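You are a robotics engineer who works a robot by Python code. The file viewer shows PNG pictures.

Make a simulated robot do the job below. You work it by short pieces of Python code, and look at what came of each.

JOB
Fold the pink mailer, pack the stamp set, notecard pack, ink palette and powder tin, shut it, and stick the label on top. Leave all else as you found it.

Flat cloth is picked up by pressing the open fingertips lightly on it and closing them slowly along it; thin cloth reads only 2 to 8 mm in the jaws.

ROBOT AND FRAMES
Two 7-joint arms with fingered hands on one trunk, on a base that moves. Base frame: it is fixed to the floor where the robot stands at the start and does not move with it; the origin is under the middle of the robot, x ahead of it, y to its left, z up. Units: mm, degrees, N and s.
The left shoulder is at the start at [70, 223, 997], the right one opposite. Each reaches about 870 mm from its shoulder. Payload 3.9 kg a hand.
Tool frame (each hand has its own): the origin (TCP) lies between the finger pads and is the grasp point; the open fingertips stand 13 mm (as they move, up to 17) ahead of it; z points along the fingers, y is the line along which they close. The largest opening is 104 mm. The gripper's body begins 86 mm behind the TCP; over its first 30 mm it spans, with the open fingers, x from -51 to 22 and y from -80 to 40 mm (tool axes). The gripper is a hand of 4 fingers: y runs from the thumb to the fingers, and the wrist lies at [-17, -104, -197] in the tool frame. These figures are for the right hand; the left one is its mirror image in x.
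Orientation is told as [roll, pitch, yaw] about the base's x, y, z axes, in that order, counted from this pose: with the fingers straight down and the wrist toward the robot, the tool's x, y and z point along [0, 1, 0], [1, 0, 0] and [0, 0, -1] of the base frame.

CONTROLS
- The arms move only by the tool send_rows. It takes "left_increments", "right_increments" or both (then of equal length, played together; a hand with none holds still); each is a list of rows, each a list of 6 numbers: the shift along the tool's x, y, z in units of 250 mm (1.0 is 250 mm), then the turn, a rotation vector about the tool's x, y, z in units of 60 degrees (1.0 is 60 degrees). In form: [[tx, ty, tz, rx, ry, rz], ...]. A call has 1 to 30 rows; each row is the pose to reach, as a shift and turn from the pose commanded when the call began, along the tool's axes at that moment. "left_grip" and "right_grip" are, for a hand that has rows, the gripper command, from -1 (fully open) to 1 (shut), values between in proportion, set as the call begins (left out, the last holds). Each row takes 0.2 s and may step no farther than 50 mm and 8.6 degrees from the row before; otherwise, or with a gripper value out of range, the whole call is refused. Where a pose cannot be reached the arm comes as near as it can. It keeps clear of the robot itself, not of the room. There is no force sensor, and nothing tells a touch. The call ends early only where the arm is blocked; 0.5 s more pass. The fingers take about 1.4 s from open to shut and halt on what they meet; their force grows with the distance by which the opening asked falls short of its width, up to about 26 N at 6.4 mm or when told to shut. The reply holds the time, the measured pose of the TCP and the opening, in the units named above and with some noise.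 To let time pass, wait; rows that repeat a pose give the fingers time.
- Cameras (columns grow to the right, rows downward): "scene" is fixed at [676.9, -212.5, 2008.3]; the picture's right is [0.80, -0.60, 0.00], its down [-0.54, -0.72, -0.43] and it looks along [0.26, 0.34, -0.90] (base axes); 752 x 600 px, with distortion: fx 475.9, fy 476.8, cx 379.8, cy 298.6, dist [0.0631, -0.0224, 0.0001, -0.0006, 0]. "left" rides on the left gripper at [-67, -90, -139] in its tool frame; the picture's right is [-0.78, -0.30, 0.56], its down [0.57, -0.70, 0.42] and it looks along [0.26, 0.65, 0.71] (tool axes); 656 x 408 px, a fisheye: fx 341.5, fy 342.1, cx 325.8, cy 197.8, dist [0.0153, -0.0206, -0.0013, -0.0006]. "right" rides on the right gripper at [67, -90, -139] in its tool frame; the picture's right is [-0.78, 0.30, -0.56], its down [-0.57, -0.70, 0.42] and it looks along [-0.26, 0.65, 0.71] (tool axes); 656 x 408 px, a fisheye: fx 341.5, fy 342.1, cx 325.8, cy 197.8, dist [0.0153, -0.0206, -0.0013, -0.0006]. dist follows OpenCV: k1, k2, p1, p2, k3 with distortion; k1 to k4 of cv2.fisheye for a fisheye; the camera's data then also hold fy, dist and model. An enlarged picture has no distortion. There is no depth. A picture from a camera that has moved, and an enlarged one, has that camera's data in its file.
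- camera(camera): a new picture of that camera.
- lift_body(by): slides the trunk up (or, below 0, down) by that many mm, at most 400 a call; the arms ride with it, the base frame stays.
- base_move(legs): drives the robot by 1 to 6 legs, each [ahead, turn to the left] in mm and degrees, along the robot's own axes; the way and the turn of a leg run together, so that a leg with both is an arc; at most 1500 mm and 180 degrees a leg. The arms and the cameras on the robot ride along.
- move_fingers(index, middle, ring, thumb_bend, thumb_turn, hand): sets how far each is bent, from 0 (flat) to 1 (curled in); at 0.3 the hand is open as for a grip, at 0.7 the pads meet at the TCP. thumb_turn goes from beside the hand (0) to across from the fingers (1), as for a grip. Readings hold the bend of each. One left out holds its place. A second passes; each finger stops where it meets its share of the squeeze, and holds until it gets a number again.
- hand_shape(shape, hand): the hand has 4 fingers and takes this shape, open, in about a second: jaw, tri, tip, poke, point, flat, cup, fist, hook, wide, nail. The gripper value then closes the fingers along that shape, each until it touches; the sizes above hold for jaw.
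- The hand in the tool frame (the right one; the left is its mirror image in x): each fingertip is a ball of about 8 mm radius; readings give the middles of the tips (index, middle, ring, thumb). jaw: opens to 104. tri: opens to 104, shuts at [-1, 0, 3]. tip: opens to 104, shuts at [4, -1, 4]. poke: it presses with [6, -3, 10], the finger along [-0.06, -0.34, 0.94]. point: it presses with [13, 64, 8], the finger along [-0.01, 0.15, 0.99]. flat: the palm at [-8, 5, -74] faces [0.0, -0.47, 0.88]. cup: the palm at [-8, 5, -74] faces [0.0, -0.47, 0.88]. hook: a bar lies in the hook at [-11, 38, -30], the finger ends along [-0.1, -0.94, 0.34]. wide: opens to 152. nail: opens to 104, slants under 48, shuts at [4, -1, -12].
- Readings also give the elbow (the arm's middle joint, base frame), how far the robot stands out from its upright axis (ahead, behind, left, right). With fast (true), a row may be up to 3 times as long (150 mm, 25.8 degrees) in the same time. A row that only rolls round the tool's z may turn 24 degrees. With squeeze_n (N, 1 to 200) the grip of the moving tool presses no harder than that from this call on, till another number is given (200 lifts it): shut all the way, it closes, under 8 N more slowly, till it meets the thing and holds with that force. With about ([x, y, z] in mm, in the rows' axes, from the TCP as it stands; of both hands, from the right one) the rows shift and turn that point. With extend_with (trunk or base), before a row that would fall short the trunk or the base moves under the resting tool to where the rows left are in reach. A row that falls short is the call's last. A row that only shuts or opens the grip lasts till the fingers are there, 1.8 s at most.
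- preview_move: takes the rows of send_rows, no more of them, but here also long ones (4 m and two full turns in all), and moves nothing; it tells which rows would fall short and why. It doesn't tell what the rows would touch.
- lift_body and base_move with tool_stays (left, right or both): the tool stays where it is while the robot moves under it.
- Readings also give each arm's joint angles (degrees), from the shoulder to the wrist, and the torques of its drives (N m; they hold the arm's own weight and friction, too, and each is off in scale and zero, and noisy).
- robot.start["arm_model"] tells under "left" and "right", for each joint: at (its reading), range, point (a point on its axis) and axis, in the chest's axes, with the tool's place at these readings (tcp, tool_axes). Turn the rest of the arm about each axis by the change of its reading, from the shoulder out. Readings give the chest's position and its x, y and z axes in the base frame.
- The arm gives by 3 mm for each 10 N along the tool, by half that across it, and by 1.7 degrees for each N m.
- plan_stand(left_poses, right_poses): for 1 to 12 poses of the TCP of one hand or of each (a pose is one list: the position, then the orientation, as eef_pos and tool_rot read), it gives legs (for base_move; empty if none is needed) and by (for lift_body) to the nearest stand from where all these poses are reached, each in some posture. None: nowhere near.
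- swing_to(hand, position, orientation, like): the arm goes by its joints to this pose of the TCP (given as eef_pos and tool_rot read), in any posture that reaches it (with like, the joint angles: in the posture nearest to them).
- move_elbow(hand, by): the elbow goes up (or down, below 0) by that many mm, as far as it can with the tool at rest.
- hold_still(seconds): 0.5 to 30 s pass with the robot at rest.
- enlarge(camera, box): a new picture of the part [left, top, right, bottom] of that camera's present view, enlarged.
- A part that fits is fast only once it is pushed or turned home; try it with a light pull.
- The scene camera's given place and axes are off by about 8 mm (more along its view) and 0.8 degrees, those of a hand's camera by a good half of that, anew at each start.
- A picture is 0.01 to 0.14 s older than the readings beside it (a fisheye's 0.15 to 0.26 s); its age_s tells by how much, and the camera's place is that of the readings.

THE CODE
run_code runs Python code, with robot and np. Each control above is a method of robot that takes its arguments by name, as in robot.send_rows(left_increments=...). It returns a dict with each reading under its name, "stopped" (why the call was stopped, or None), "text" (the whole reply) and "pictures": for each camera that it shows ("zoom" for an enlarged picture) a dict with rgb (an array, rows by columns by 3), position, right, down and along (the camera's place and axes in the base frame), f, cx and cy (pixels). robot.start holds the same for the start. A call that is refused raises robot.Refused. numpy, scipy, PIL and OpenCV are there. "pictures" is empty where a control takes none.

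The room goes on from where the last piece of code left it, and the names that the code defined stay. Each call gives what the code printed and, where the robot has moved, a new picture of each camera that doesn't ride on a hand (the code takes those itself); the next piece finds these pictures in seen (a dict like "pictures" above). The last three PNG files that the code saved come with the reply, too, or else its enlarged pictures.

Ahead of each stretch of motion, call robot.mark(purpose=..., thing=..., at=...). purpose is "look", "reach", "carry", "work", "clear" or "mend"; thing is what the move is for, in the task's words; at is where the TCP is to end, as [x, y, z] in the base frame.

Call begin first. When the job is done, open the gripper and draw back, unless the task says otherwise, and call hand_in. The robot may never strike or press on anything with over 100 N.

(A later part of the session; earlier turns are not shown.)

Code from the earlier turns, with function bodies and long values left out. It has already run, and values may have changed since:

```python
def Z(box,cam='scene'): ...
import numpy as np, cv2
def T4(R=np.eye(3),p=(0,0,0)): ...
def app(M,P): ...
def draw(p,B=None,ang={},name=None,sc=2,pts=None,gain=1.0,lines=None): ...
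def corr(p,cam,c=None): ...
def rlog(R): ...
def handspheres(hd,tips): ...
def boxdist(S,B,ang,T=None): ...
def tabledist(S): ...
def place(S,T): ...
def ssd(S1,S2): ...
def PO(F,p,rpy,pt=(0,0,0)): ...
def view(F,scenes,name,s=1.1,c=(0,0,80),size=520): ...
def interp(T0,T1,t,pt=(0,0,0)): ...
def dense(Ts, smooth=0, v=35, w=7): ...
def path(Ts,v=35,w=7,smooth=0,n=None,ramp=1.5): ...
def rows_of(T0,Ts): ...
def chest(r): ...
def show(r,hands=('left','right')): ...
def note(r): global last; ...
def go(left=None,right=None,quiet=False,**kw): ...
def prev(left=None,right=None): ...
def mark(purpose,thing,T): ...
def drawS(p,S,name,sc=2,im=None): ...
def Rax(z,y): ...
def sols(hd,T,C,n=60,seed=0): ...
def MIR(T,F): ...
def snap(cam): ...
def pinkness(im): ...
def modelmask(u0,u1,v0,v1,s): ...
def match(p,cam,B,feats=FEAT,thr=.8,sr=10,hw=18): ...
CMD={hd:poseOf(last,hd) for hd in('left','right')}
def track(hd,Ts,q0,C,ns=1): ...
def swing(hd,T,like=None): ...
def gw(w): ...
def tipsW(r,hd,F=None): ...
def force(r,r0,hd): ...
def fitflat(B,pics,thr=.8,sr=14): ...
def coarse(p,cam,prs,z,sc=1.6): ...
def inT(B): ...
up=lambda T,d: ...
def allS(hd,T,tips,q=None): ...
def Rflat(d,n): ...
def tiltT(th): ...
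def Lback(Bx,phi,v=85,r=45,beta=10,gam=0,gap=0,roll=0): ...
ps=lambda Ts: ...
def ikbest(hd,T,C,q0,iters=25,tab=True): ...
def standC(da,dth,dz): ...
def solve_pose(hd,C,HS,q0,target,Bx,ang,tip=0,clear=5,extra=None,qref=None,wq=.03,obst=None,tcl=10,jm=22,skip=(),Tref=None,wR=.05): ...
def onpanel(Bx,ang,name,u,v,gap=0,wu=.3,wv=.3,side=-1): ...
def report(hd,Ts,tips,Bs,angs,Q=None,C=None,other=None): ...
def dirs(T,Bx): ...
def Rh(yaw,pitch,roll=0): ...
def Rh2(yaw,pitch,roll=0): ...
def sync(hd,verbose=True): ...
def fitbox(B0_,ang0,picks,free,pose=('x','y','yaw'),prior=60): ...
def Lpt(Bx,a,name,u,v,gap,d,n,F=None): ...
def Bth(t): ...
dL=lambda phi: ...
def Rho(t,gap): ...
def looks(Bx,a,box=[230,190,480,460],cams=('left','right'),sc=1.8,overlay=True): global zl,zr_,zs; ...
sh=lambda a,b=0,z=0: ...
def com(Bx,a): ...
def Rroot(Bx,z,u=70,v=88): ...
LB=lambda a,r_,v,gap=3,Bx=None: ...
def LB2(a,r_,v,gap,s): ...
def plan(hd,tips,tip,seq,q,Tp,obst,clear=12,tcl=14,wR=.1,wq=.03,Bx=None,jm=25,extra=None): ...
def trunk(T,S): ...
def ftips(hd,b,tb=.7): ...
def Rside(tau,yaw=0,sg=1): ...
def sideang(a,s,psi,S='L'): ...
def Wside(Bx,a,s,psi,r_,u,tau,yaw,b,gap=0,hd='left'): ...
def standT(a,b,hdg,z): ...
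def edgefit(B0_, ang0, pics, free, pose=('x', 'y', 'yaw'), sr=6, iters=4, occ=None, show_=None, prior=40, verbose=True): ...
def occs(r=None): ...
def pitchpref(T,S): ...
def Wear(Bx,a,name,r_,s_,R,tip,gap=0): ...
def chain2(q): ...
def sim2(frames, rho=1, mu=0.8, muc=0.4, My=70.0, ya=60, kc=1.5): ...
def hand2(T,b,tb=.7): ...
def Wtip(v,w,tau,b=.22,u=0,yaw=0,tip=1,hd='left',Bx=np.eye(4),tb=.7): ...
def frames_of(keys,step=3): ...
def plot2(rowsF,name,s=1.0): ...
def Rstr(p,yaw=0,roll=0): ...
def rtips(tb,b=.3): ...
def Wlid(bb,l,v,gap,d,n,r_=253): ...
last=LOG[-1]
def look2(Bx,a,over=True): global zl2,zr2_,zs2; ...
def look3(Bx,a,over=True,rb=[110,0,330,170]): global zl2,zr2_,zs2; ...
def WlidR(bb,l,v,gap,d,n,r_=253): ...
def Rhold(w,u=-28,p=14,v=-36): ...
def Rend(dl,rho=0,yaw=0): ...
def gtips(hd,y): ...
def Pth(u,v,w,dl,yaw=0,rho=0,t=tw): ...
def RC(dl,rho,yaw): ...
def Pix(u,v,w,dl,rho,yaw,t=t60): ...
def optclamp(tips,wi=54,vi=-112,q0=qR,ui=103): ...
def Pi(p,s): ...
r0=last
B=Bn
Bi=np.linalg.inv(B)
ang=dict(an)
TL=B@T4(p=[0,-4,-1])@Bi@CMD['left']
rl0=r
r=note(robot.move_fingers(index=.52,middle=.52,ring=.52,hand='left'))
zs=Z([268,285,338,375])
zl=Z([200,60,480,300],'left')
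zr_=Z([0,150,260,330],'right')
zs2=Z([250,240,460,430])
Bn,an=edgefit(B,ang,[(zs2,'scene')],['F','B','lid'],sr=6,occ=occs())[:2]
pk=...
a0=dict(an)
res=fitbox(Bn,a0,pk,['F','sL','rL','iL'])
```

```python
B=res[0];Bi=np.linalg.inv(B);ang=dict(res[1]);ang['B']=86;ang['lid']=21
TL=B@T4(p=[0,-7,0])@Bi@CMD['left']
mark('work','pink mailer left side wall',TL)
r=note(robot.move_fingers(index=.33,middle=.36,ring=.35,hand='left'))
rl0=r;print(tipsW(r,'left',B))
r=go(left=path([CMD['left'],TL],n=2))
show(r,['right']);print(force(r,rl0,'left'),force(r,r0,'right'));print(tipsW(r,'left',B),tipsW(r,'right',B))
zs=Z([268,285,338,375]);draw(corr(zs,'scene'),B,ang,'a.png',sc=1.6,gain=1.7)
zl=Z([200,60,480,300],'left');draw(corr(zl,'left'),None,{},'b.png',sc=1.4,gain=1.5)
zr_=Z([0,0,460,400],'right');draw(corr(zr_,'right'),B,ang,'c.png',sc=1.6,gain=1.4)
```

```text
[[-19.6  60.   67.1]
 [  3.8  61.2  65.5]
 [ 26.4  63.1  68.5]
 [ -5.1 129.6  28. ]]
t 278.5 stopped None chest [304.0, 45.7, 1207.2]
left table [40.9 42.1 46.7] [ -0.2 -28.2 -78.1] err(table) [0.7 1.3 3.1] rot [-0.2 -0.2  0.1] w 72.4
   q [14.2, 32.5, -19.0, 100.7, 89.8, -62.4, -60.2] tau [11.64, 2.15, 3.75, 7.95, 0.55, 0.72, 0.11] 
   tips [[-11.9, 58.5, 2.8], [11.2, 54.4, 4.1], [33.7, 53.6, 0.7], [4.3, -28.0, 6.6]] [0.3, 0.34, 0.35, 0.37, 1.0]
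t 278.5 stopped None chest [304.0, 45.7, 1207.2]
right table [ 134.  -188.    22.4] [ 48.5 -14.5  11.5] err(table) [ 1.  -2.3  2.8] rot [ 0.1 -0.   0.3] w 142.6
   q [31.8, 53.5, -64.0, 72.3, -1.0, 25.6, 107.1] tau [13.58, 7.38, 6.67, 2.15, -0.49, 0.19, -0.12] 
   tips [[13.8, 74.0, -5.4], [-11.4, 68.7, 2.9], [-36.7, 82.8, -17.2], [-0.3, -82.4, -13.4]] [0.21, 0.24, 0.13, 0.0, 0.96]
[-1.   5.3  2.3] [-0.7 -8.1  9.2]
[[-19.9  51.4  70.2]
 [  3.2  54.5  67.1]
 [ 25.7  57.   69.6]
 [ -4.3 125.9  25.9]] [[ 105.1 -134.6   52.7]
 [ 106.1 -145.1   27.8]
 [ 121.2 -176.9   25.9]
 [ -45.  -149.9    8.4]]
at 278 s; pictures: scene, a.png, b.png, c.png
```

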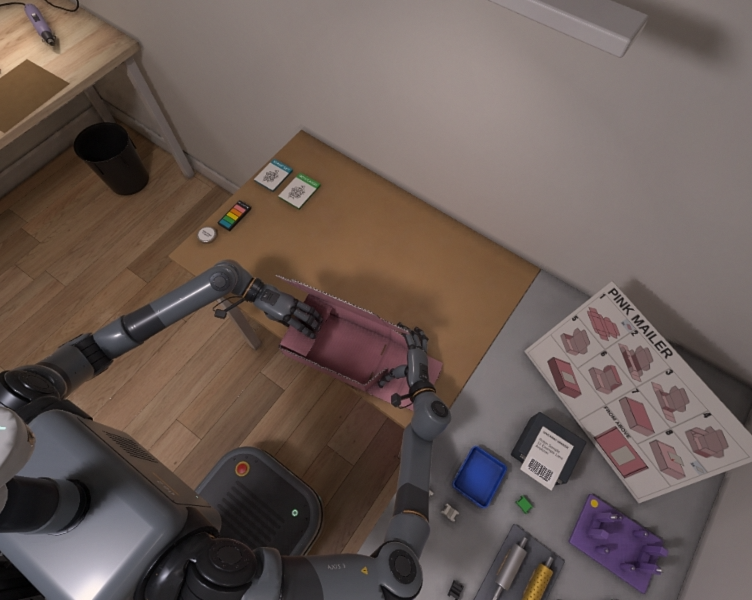

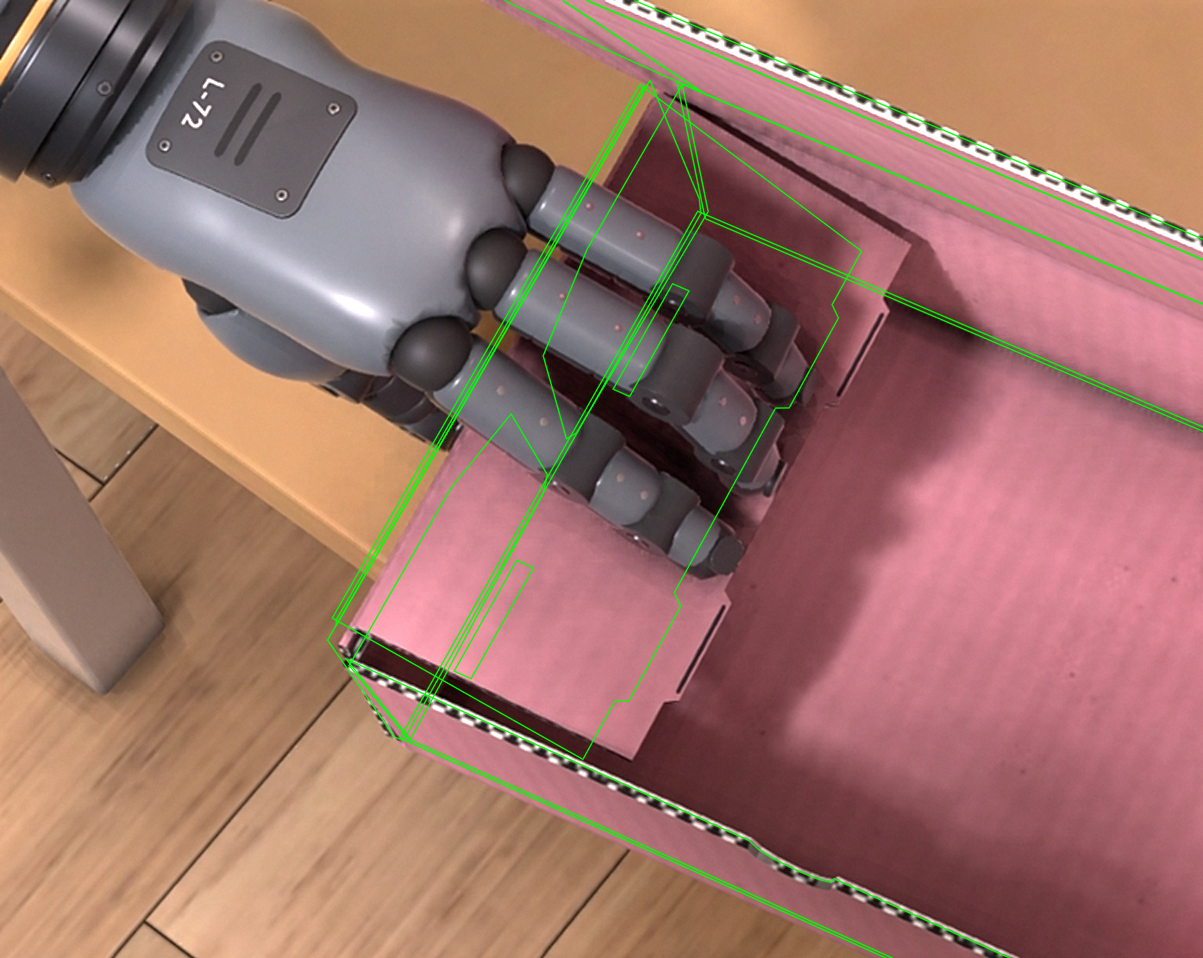

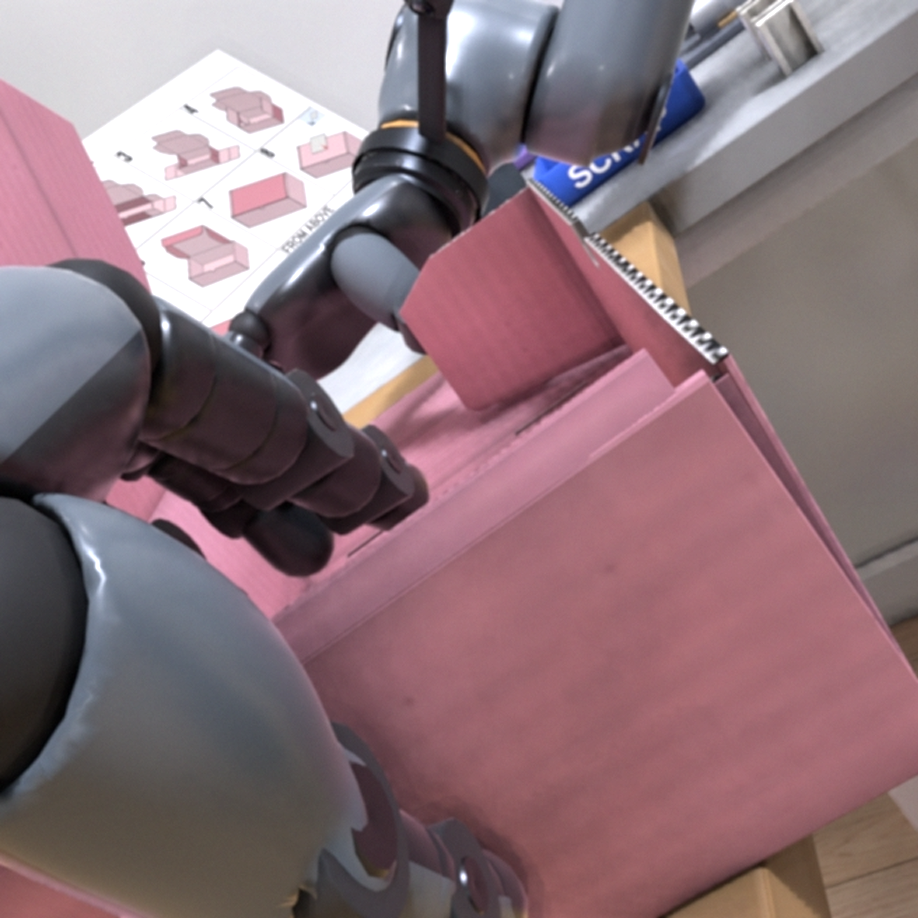

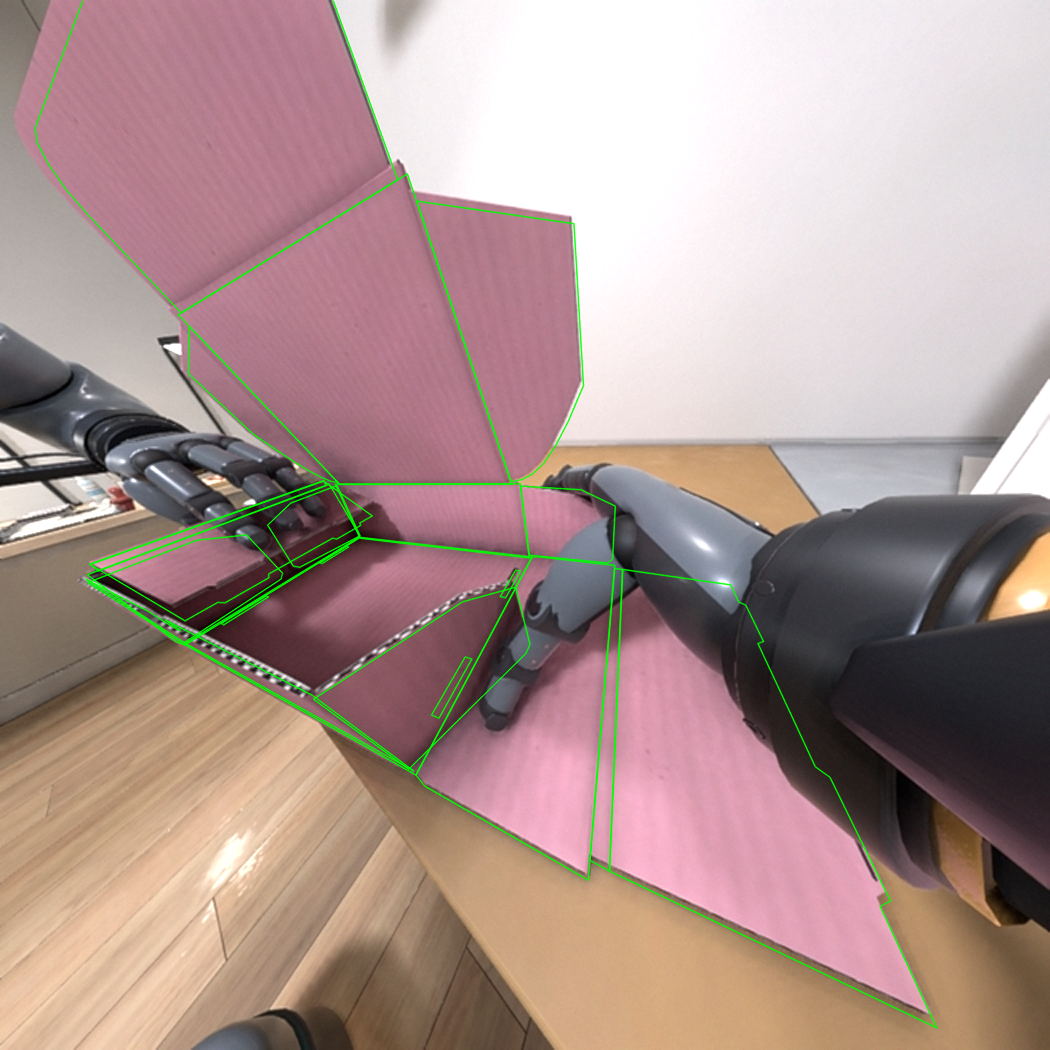

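```python
mark('work','pink mailer left inner wall',CMD['left'])
r=note(robot.move_fingers(index=.58,middle=.58,ring=.58,hand='left'))
show(r,['left']);print(force(r,rl0,'left'),force(r,r0,'right'));print(tipsW(r,'left',B),tipsW(r,'right',B))
zs=Z([268,285,338,375]);draw(corr(zs,'scene'),B,ang,'a.png',sc=1.6,gain=1.7)
zr_=Z([0,150,260,330],'right');draw(corr(zr_,'right'),None,{},'c.png',sc=1.6,gain=1.6)
```

```text
t 279.4 stopped None chest [303.8, 45.6, 1207.2]
left table [40.3 41.9 46.5] [ -0.2 -28.2 -78.1] err(table) [0.1 1.1 2.9] rot [-0.2 -0.2  0.1] w 50.4
   q [14.4, 32.4, -19.1, 100.6, 89.7, -62.4, -60.2] tau [12.02, 3.02, 4.13, 7.13, 0.33, 0.72, 0.06] 
   tips [[-9.6, 34.8, 7.4], [11.3, 38.1, 4.0], [33.1, 26.5, 0.6], [4.9, -28.7, 5.2]] [0.47, 0.46, 0.56, 0.37, 1.0]
[-1.4  4.   2.7] [-0.1 -7.9  9.1]
[[-18.4  70.   54.8]
 [  2.5  68.8  59.2]
 [ 24.2  80.8  56.7]
 [ -4.4 127.1  26.6]] [[ 104.8 -134.9   52.9]
 [ 105.8 -145.3   28. ]
 [ 120.8 -177.1   26. ]
 [ -45.2 -149.9    8.4]]
at 280 s; pictures: scene, a.png, c.png
```

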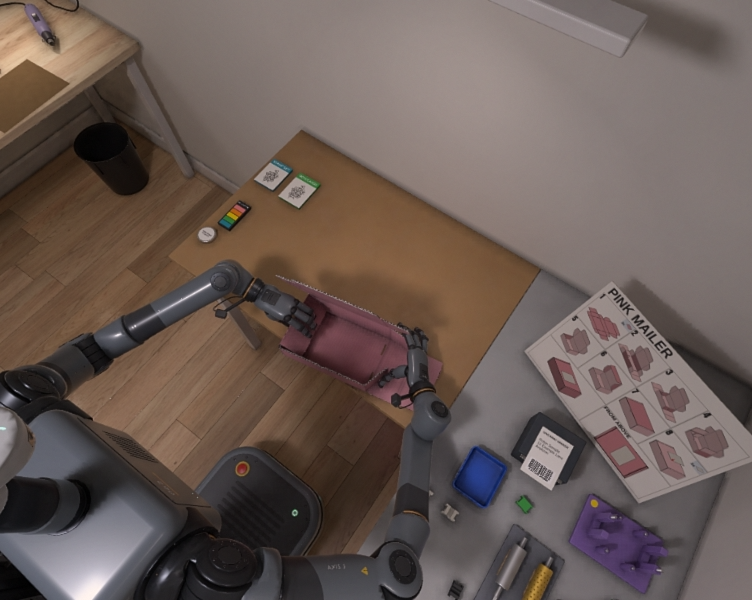

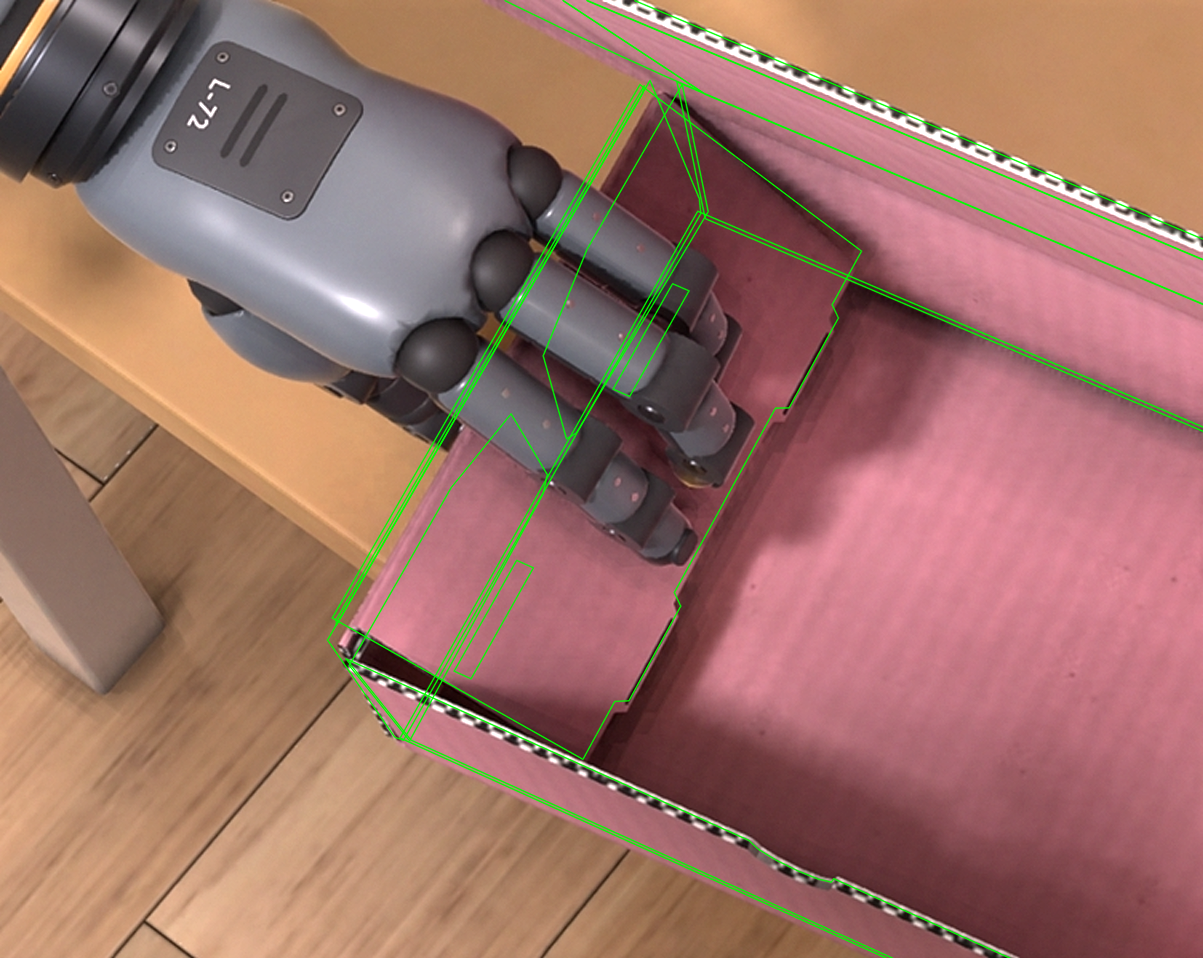

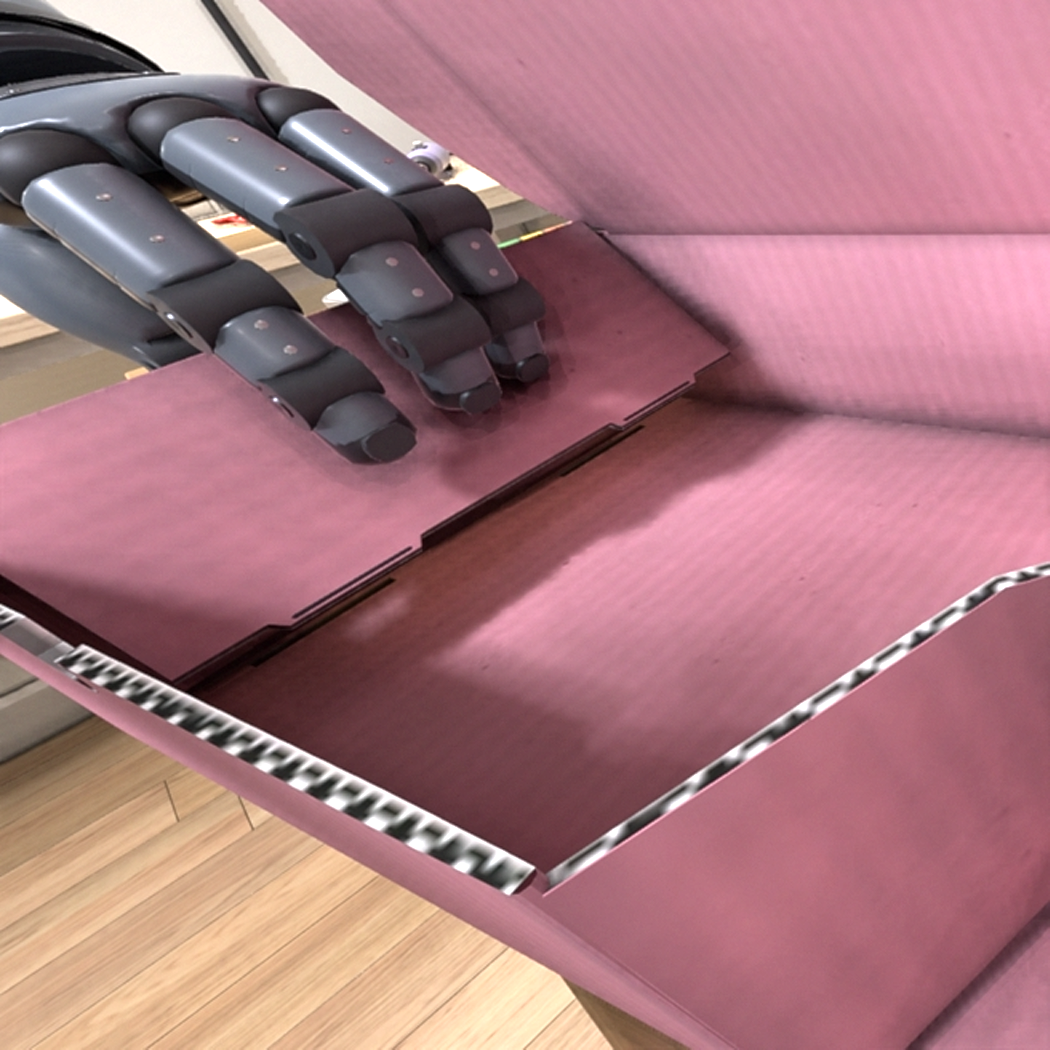

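```python
def rd():
    r=robot.preview_move(left_increments=[[0]*6]);return r
r=rd();print([k for k in r]);print(r['text'])
```

```text
['stopped', 'text', 'every row is in reach', 'left fingertips at the last pose, as now bent (base frame)', 'pictures']
every row is in reach
left fingertips at the last pose, as now bent (base frame): [[796.0, 236.0, 855.0], [815.0, 246.0, 859.0], [825.0, 269.0, 854.0], [781.0, 293.0, 825.0]]
at 280 s; pictures: scene
```

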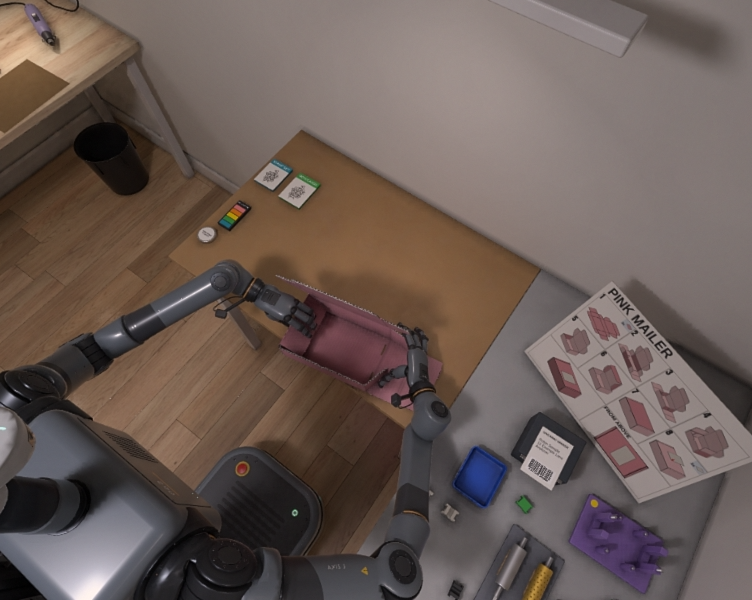

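```python
ang.update(sL=90,rL=5,iL=128)
tl_=np.array(last['left_fingertips']);qL=np.array(last['left_joint angles']);C=chest(last);Ci=np.linalg.inv(C)
thc=app(Bi@CMD['left'],tl_[3]);print(thc)
def Lrot(tau,dv=0,dw=0,du=0): return PO(B,thc+[du,dv,dw],Rside(tau),tl_[3])
Ts=[Lrot(t,0,3) for t in (28,20,14,8,2)]
Q=track('left',Ts,qL,C)[0]
report('left',Ts,tl_,B,ang,Q,C)
for T in Ts: print(app(Bi@T,tl_)[:3,1:].round(0).tolist(),{n:round(v.min()) for n,v in boxdist(place(handspheres('left',tl_),T),B,ang).items() if n in('fL','lid','T')})
```

```text
[ -4.7 126.1  23.8]
0 sL:-3#3 eFL:-0#3 iL:2#2 | table 21#3 jm 43 [ 14.  32. -19. 101.  90. -63. -61.] 
1 sL:-3#3 iL:-0#2 eFL:-0#3 | table 21#3 jm 41 [ 18.  35. -24. 103.  82. -63. -52.] 
2 sL:-3#3 iL:-3#2 eFL:-0#3 | table 21#3 jm 41 [ 20.  35. -27. 103.  77. -64. -46.] 
3 iL:-6#2 sL:-3#3 eFL:-0#3 | table 21#3 jm 40 [ 23.  36. -31. 104.  72. -66. -41.] 
4 iL:-8#2 rL:-5#28 sL:-5#29 | table 21#3 jm 41 [ 26.  35. -34. 103.  67. -69. -36.] 
[[69.0, 55.0], [68.0, 59.0], [80.0, 57.0]] {'lid': 28, 'fL': 23, 'T': 83}
[[66.0, 46.0], [64.0, 51.0], [76.0, 50.0]] {'lid': 26, 'fL': 19, 'T': 81}
[[64.0, 40.0], [62.0, 44.0], [74.0, 45.0]] {'lid': 25, 'fL': 12, 'T': 71}
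[[63.0, 33.0], [60.0, 37.0], [72.0, 39.0]] {'lid': 25, 'fL': 3, 'T': 57}
[[63.0, 27.0], [59.0, 30.0], [71.0, 33.0]] {'lid': 23, 'fL': -3, 'T': 41}
at 280 s; pictures: none, as the robot has not moved
```

```python
r=note(robot.move_fingers(index=.85,middle=.85,ring=.85,hand='left'))
show(r,['left']);print(force(r,rl0,'left'),force(r,r0,'right'));print(tipsW(r,'left',B),tipsW(r,'right',B))
zs=Z([268,285,338,375]);draw(corr(zs,'scene'),None,ang,'a.png',sc=1.6,gain=1.7)
zr_=Z([0,150,260,330],'right');draw(corr(zr_,'right'),None,{},'c.png',sc=1.6,gain=1.6)
```

```text
t 281.0 stopped None chest [304.1, 46.3, 1208.2]
left table [42.1 39.6 45.3] [ -0.4 -28.  -77.9] err(table) [ 1.9 -1.3  1.7] rot [-0.  -0.3 -0.1] w 21.2
   q [14.4, 32.4, -19.3, 100.6, 89.5, -62.3, -60.0] tau [11.72, 3.82, 5.11, 6.68, -0.06, 0.75, -0.01] 
   tips [[-7.2, 3.9, 1.1], [10.6, 6.1, -4.7], [31.4, 13.6, 1.7], [4.2, -30.0, 4.0]] [0.72, 0.73, 0.65, 0.68, 1.0]
[-1.9  1.6  2.4] [ 0.2 -7.2  9.3]
[[-14.9  97.5  44.5]
 [  2.9  98.5  50.5]
 [ 23.8  89.   48.3]
 [ -3.9 126.2  26. ]] [[ 104.7 -135.    52.8]
 [ 105.7 -145.5   27.9]
 [ 120.7 -177.3   25.9]
 [ -45.3 -150.1    8.3]]
at 281 s; pictures: scene, a.png, c.png
```

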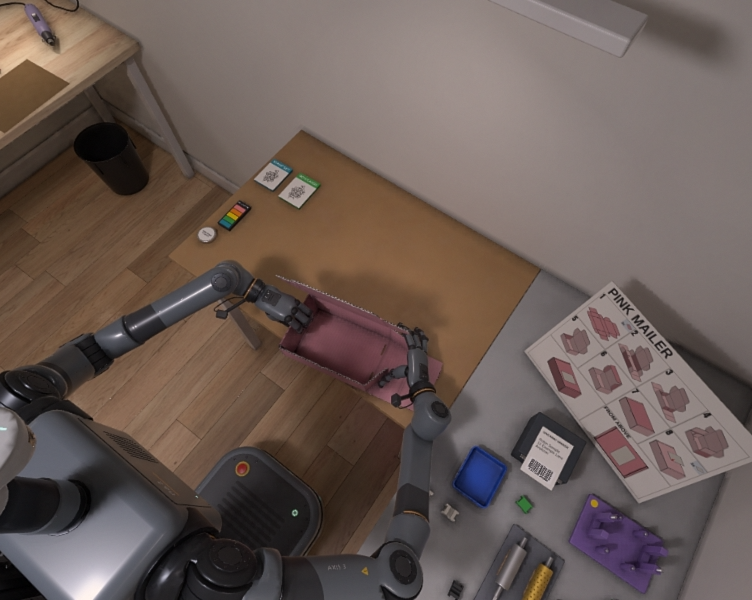

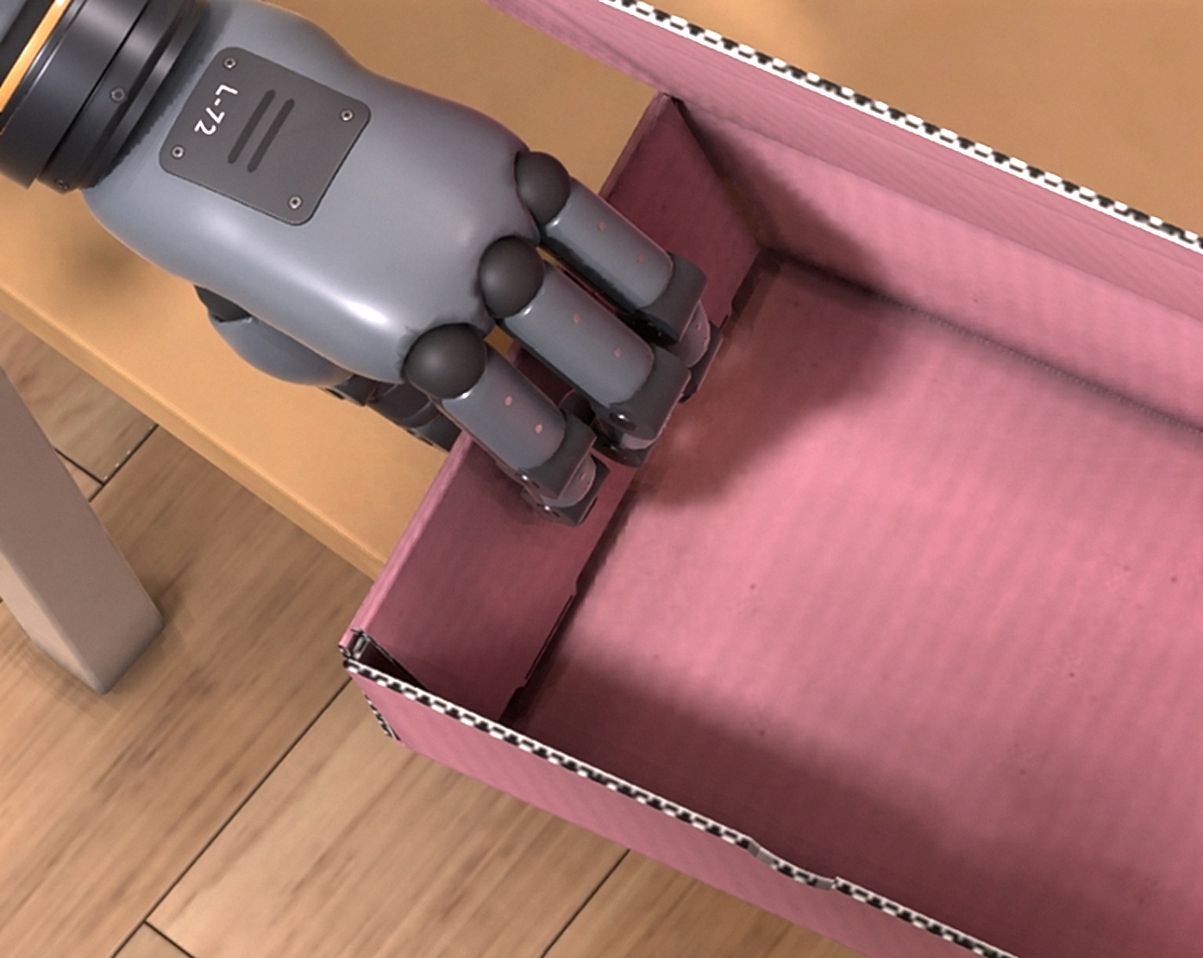

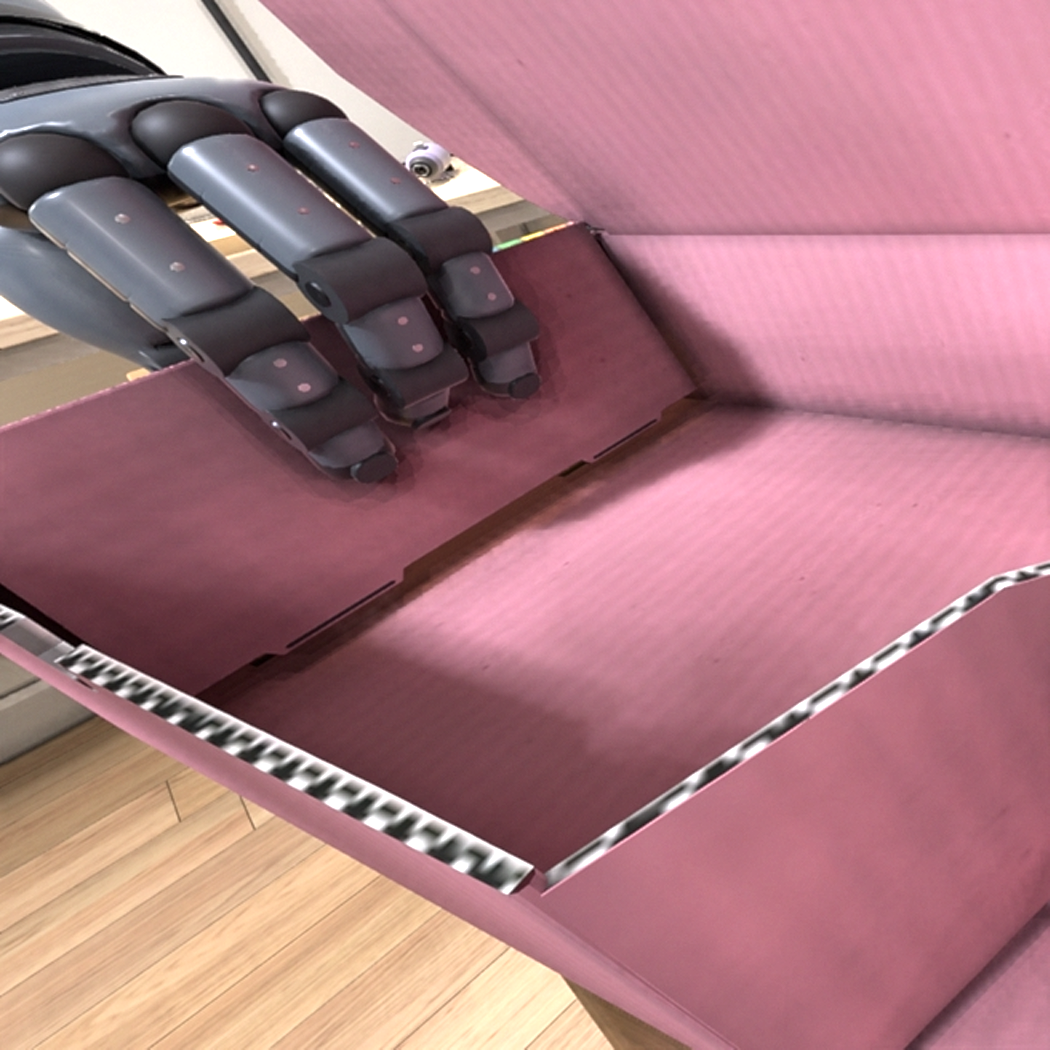

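```python
T1=PO(B,[-8,108,34],Rside(11));T2=PO(B,[-8,116,32],Rside(9))
print((Bi@CMD['left'])[:3,3])
r=go(left=path([CMD['left'],T1],v=8,w=5))
print(tipsW(r,'left',B))
r=go(left=path([T1,T2],n=2)+[T2]*2,left_grip=1)
show(r,['right']);print(force(r,rl0,'left'),force(r,r0,'right'));print(tipsW(r,'left',B),tipsW(r,'right',B))
print([l for l in r['text'].split('\n') if 'click' in l.lower() or 'heard' in l.lower()],list(r))
zs=Z([268,285,338,375]);draw(corr(zs,'scene'),None,ang,'a.png',sc=1.6,gain=1.7)
zr_=Z([0,150,260,330],'right');draw(corr(zr_,'right'),None,{},'c.png',sc=1.6,gain=1.6)
```

```text
[ -9.4 103.2  41.9]
t 282.7 stopped None chest [304.2, 46.0, 1208.2]
left table [40.9 42.4 40.7] [  0.2 -11.4 -78.5] err(table) [ 0.3 -3.4  5. ] rot [-0.4  0.2 -0.1] w 15.9
   q [21.0, 35.7, -28.1, 103.7, 74.7, -65.6, -44.3] tau [8.65, 7.82, 5.37, 3.94, -0.94, -0.64, 0.03] 
   tips [[-6.0, -1.9, -1.8], [11.4, -0.2, -9.9], [31.4, 13.6, 1.7], [3.7, -30.4, 5.8]] [0.74, 0.76, 0.65, 0.33, 1.0]
[[-14.4 106.8  40.4]
 [  3.  106.8  48.7]
 [ 23.   91.   40.1]
 [ -4.7 133.3  27.3]]
t 283.9 stopped None chest [302.6, 47.1, 1207.2]
left table [35.5 57.3 33.5] [  1.8 -10.1 -81.9] err(table) [-3.5  3.6 -0.2] rot [-1.2  1.2  3.4] w 0.0
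   q [20.6, 37.1, -28.0, 103.8, 76.0, -67.0, -48.6] tau [15.61, -0.21, 7.79, 7.22, 0.28, 3.58, 1.32] 
   tips [[-18.3, 106.3, -41.0], [11.1, 106.8, -20.1], [38.4, 98.0, -24.1], [-54.8, 50.3, -48.2]] [0.0, 0.0, 0.0, 0.13, 0.0]
t 283.9 stopped None chest [302.6, 47.1, 1207.2]
right table [ 136.6 -191.    25.5] [ 48.2 -14.1  11.6] err(table) [ 3.6 -5.3  5.9] rot [ 0.5 -0.3  0.5] w 142.0
   q [33.0, 54.1, -65.0, 71.5, -1.0, 26.3, 108.3] tau [9.36, 1.6, 0.63, 5.34, -1.64, 1.26, -0.15] 
   tips [[13.9, 72.2, -5.0], [-11.0, 76.7, -0.5], [-36.7, 82.8, -17.2], [-0.5, -83.7, -13.7]] [0.22, 0.2, 0.13, 0.0, 0.96]
[-8.9  9.2 -3. ] [  5.6 -15.7  15.7]
[[-36.1  24.   90.2]
 [ -6.4  18.2  70.7]
 [ 21.3  26.1  73.9]
 [-69.4  82.3  86.4]] [[ 105.7 -137.6   54.7]
 [ 115.3 -150.8   34.9]
 [ 123.2 -180.3   28.6]
 [ -44.3 -153.8   11.9]]
[] ['stopped', 'text', 't', 'left_eef_pos', 'left_tool_rot', 'left_gripper_width', 'left_shape', 'left_bend', 'left_fingertips', 'left_joint angles', 'left_joint torques', 'left_elbow', 'right_eef_pos', 'right_tool_rot', 'right_gripper_width', 'right_shape', 'right_bend', 'right_fingertips', 'right_joint angles', 'right_joint torques', 'right_elbow', "left joints allow a turn about the tool's z of", 'trunk travel left (down, up)', 'robot x, y, heading', 'stands out', 'chest position', 'chest axes', 'pictures']
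at 284 s; pictures: scene, a.png, c.png
```

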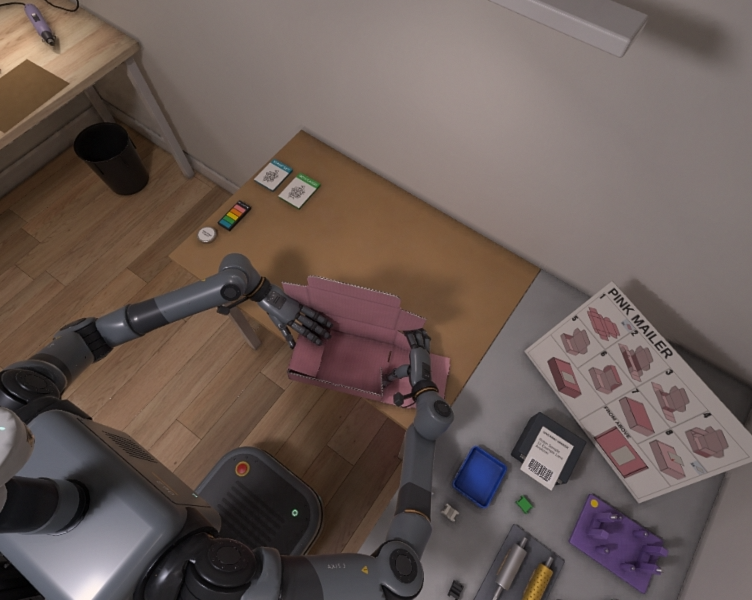

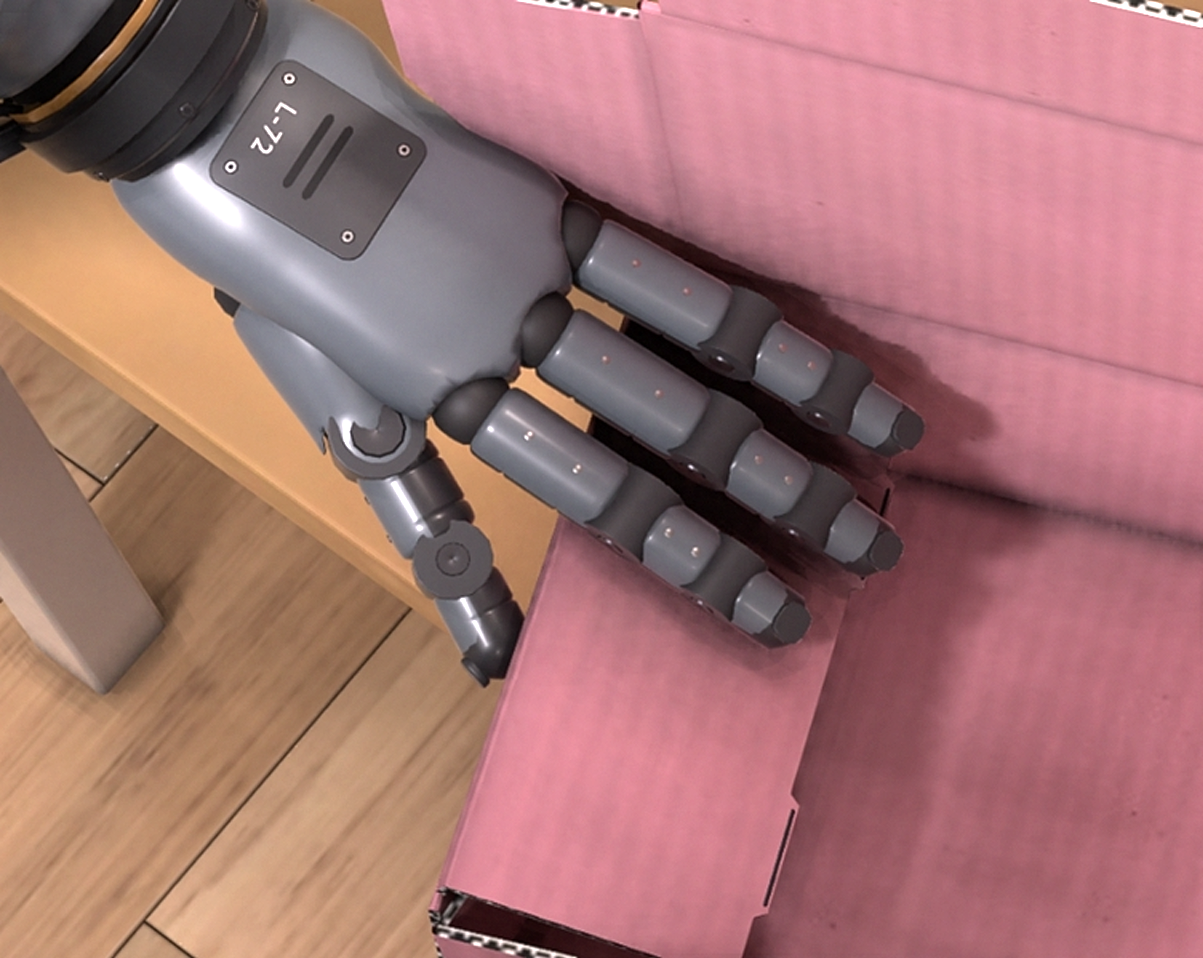

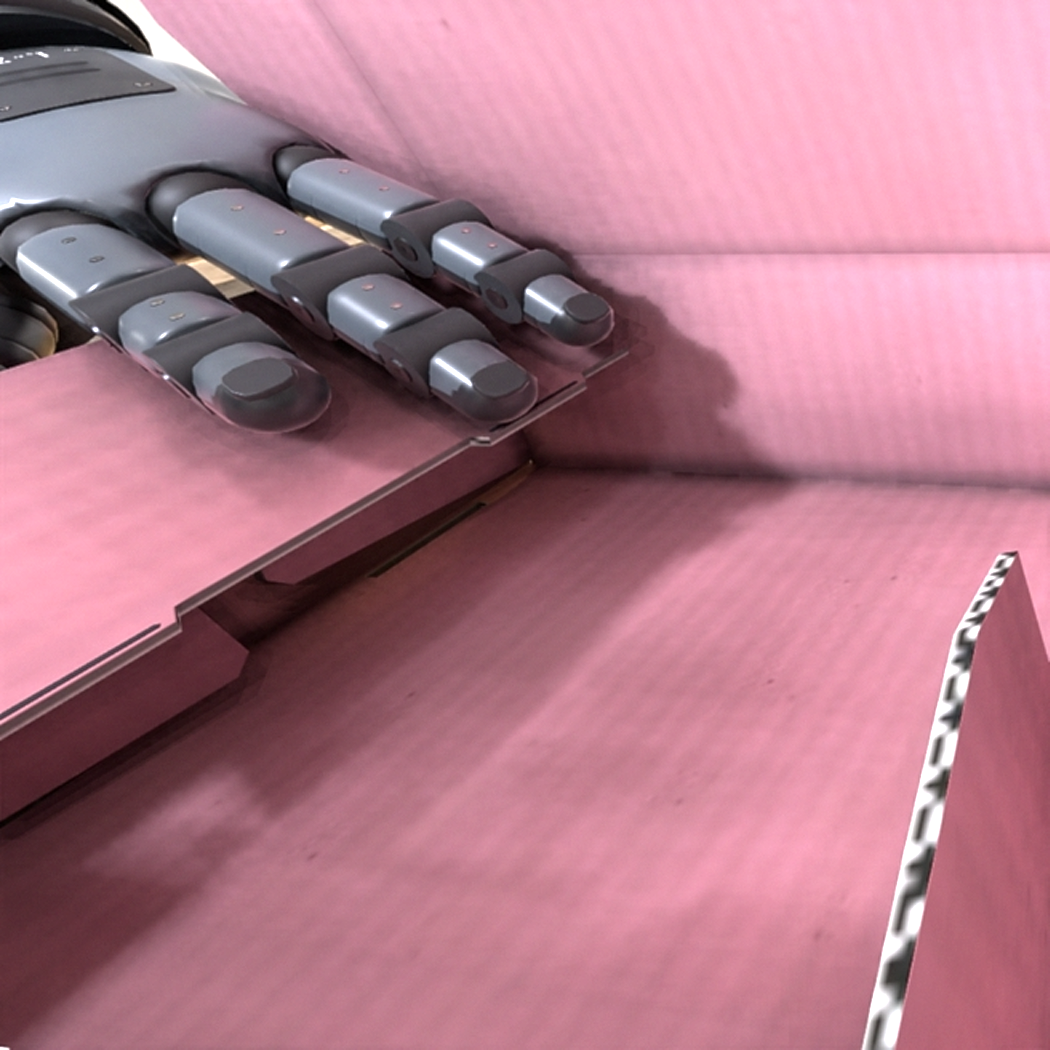

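```python
print(last['left_shape'],last['right_shape'])
zs=Z([250,240,470,440]);draw(corr(zs,'scene'),None,ang,'a.png',sc=1.8,gain=1.3)
zl=Z([150,20,560,380],'left');draw(corr(zl,'left'),None,{},'b.png',sc=1.6,gain=1.3)
zr_=Z([0,0,460,400],'right');draw(corr(zr_,'right'),None,ang,'c.png',sc=1.8,gain=1.3)
```

```text
flat fingers
at 284 s; pictures: a.png, b.png, c.png
```

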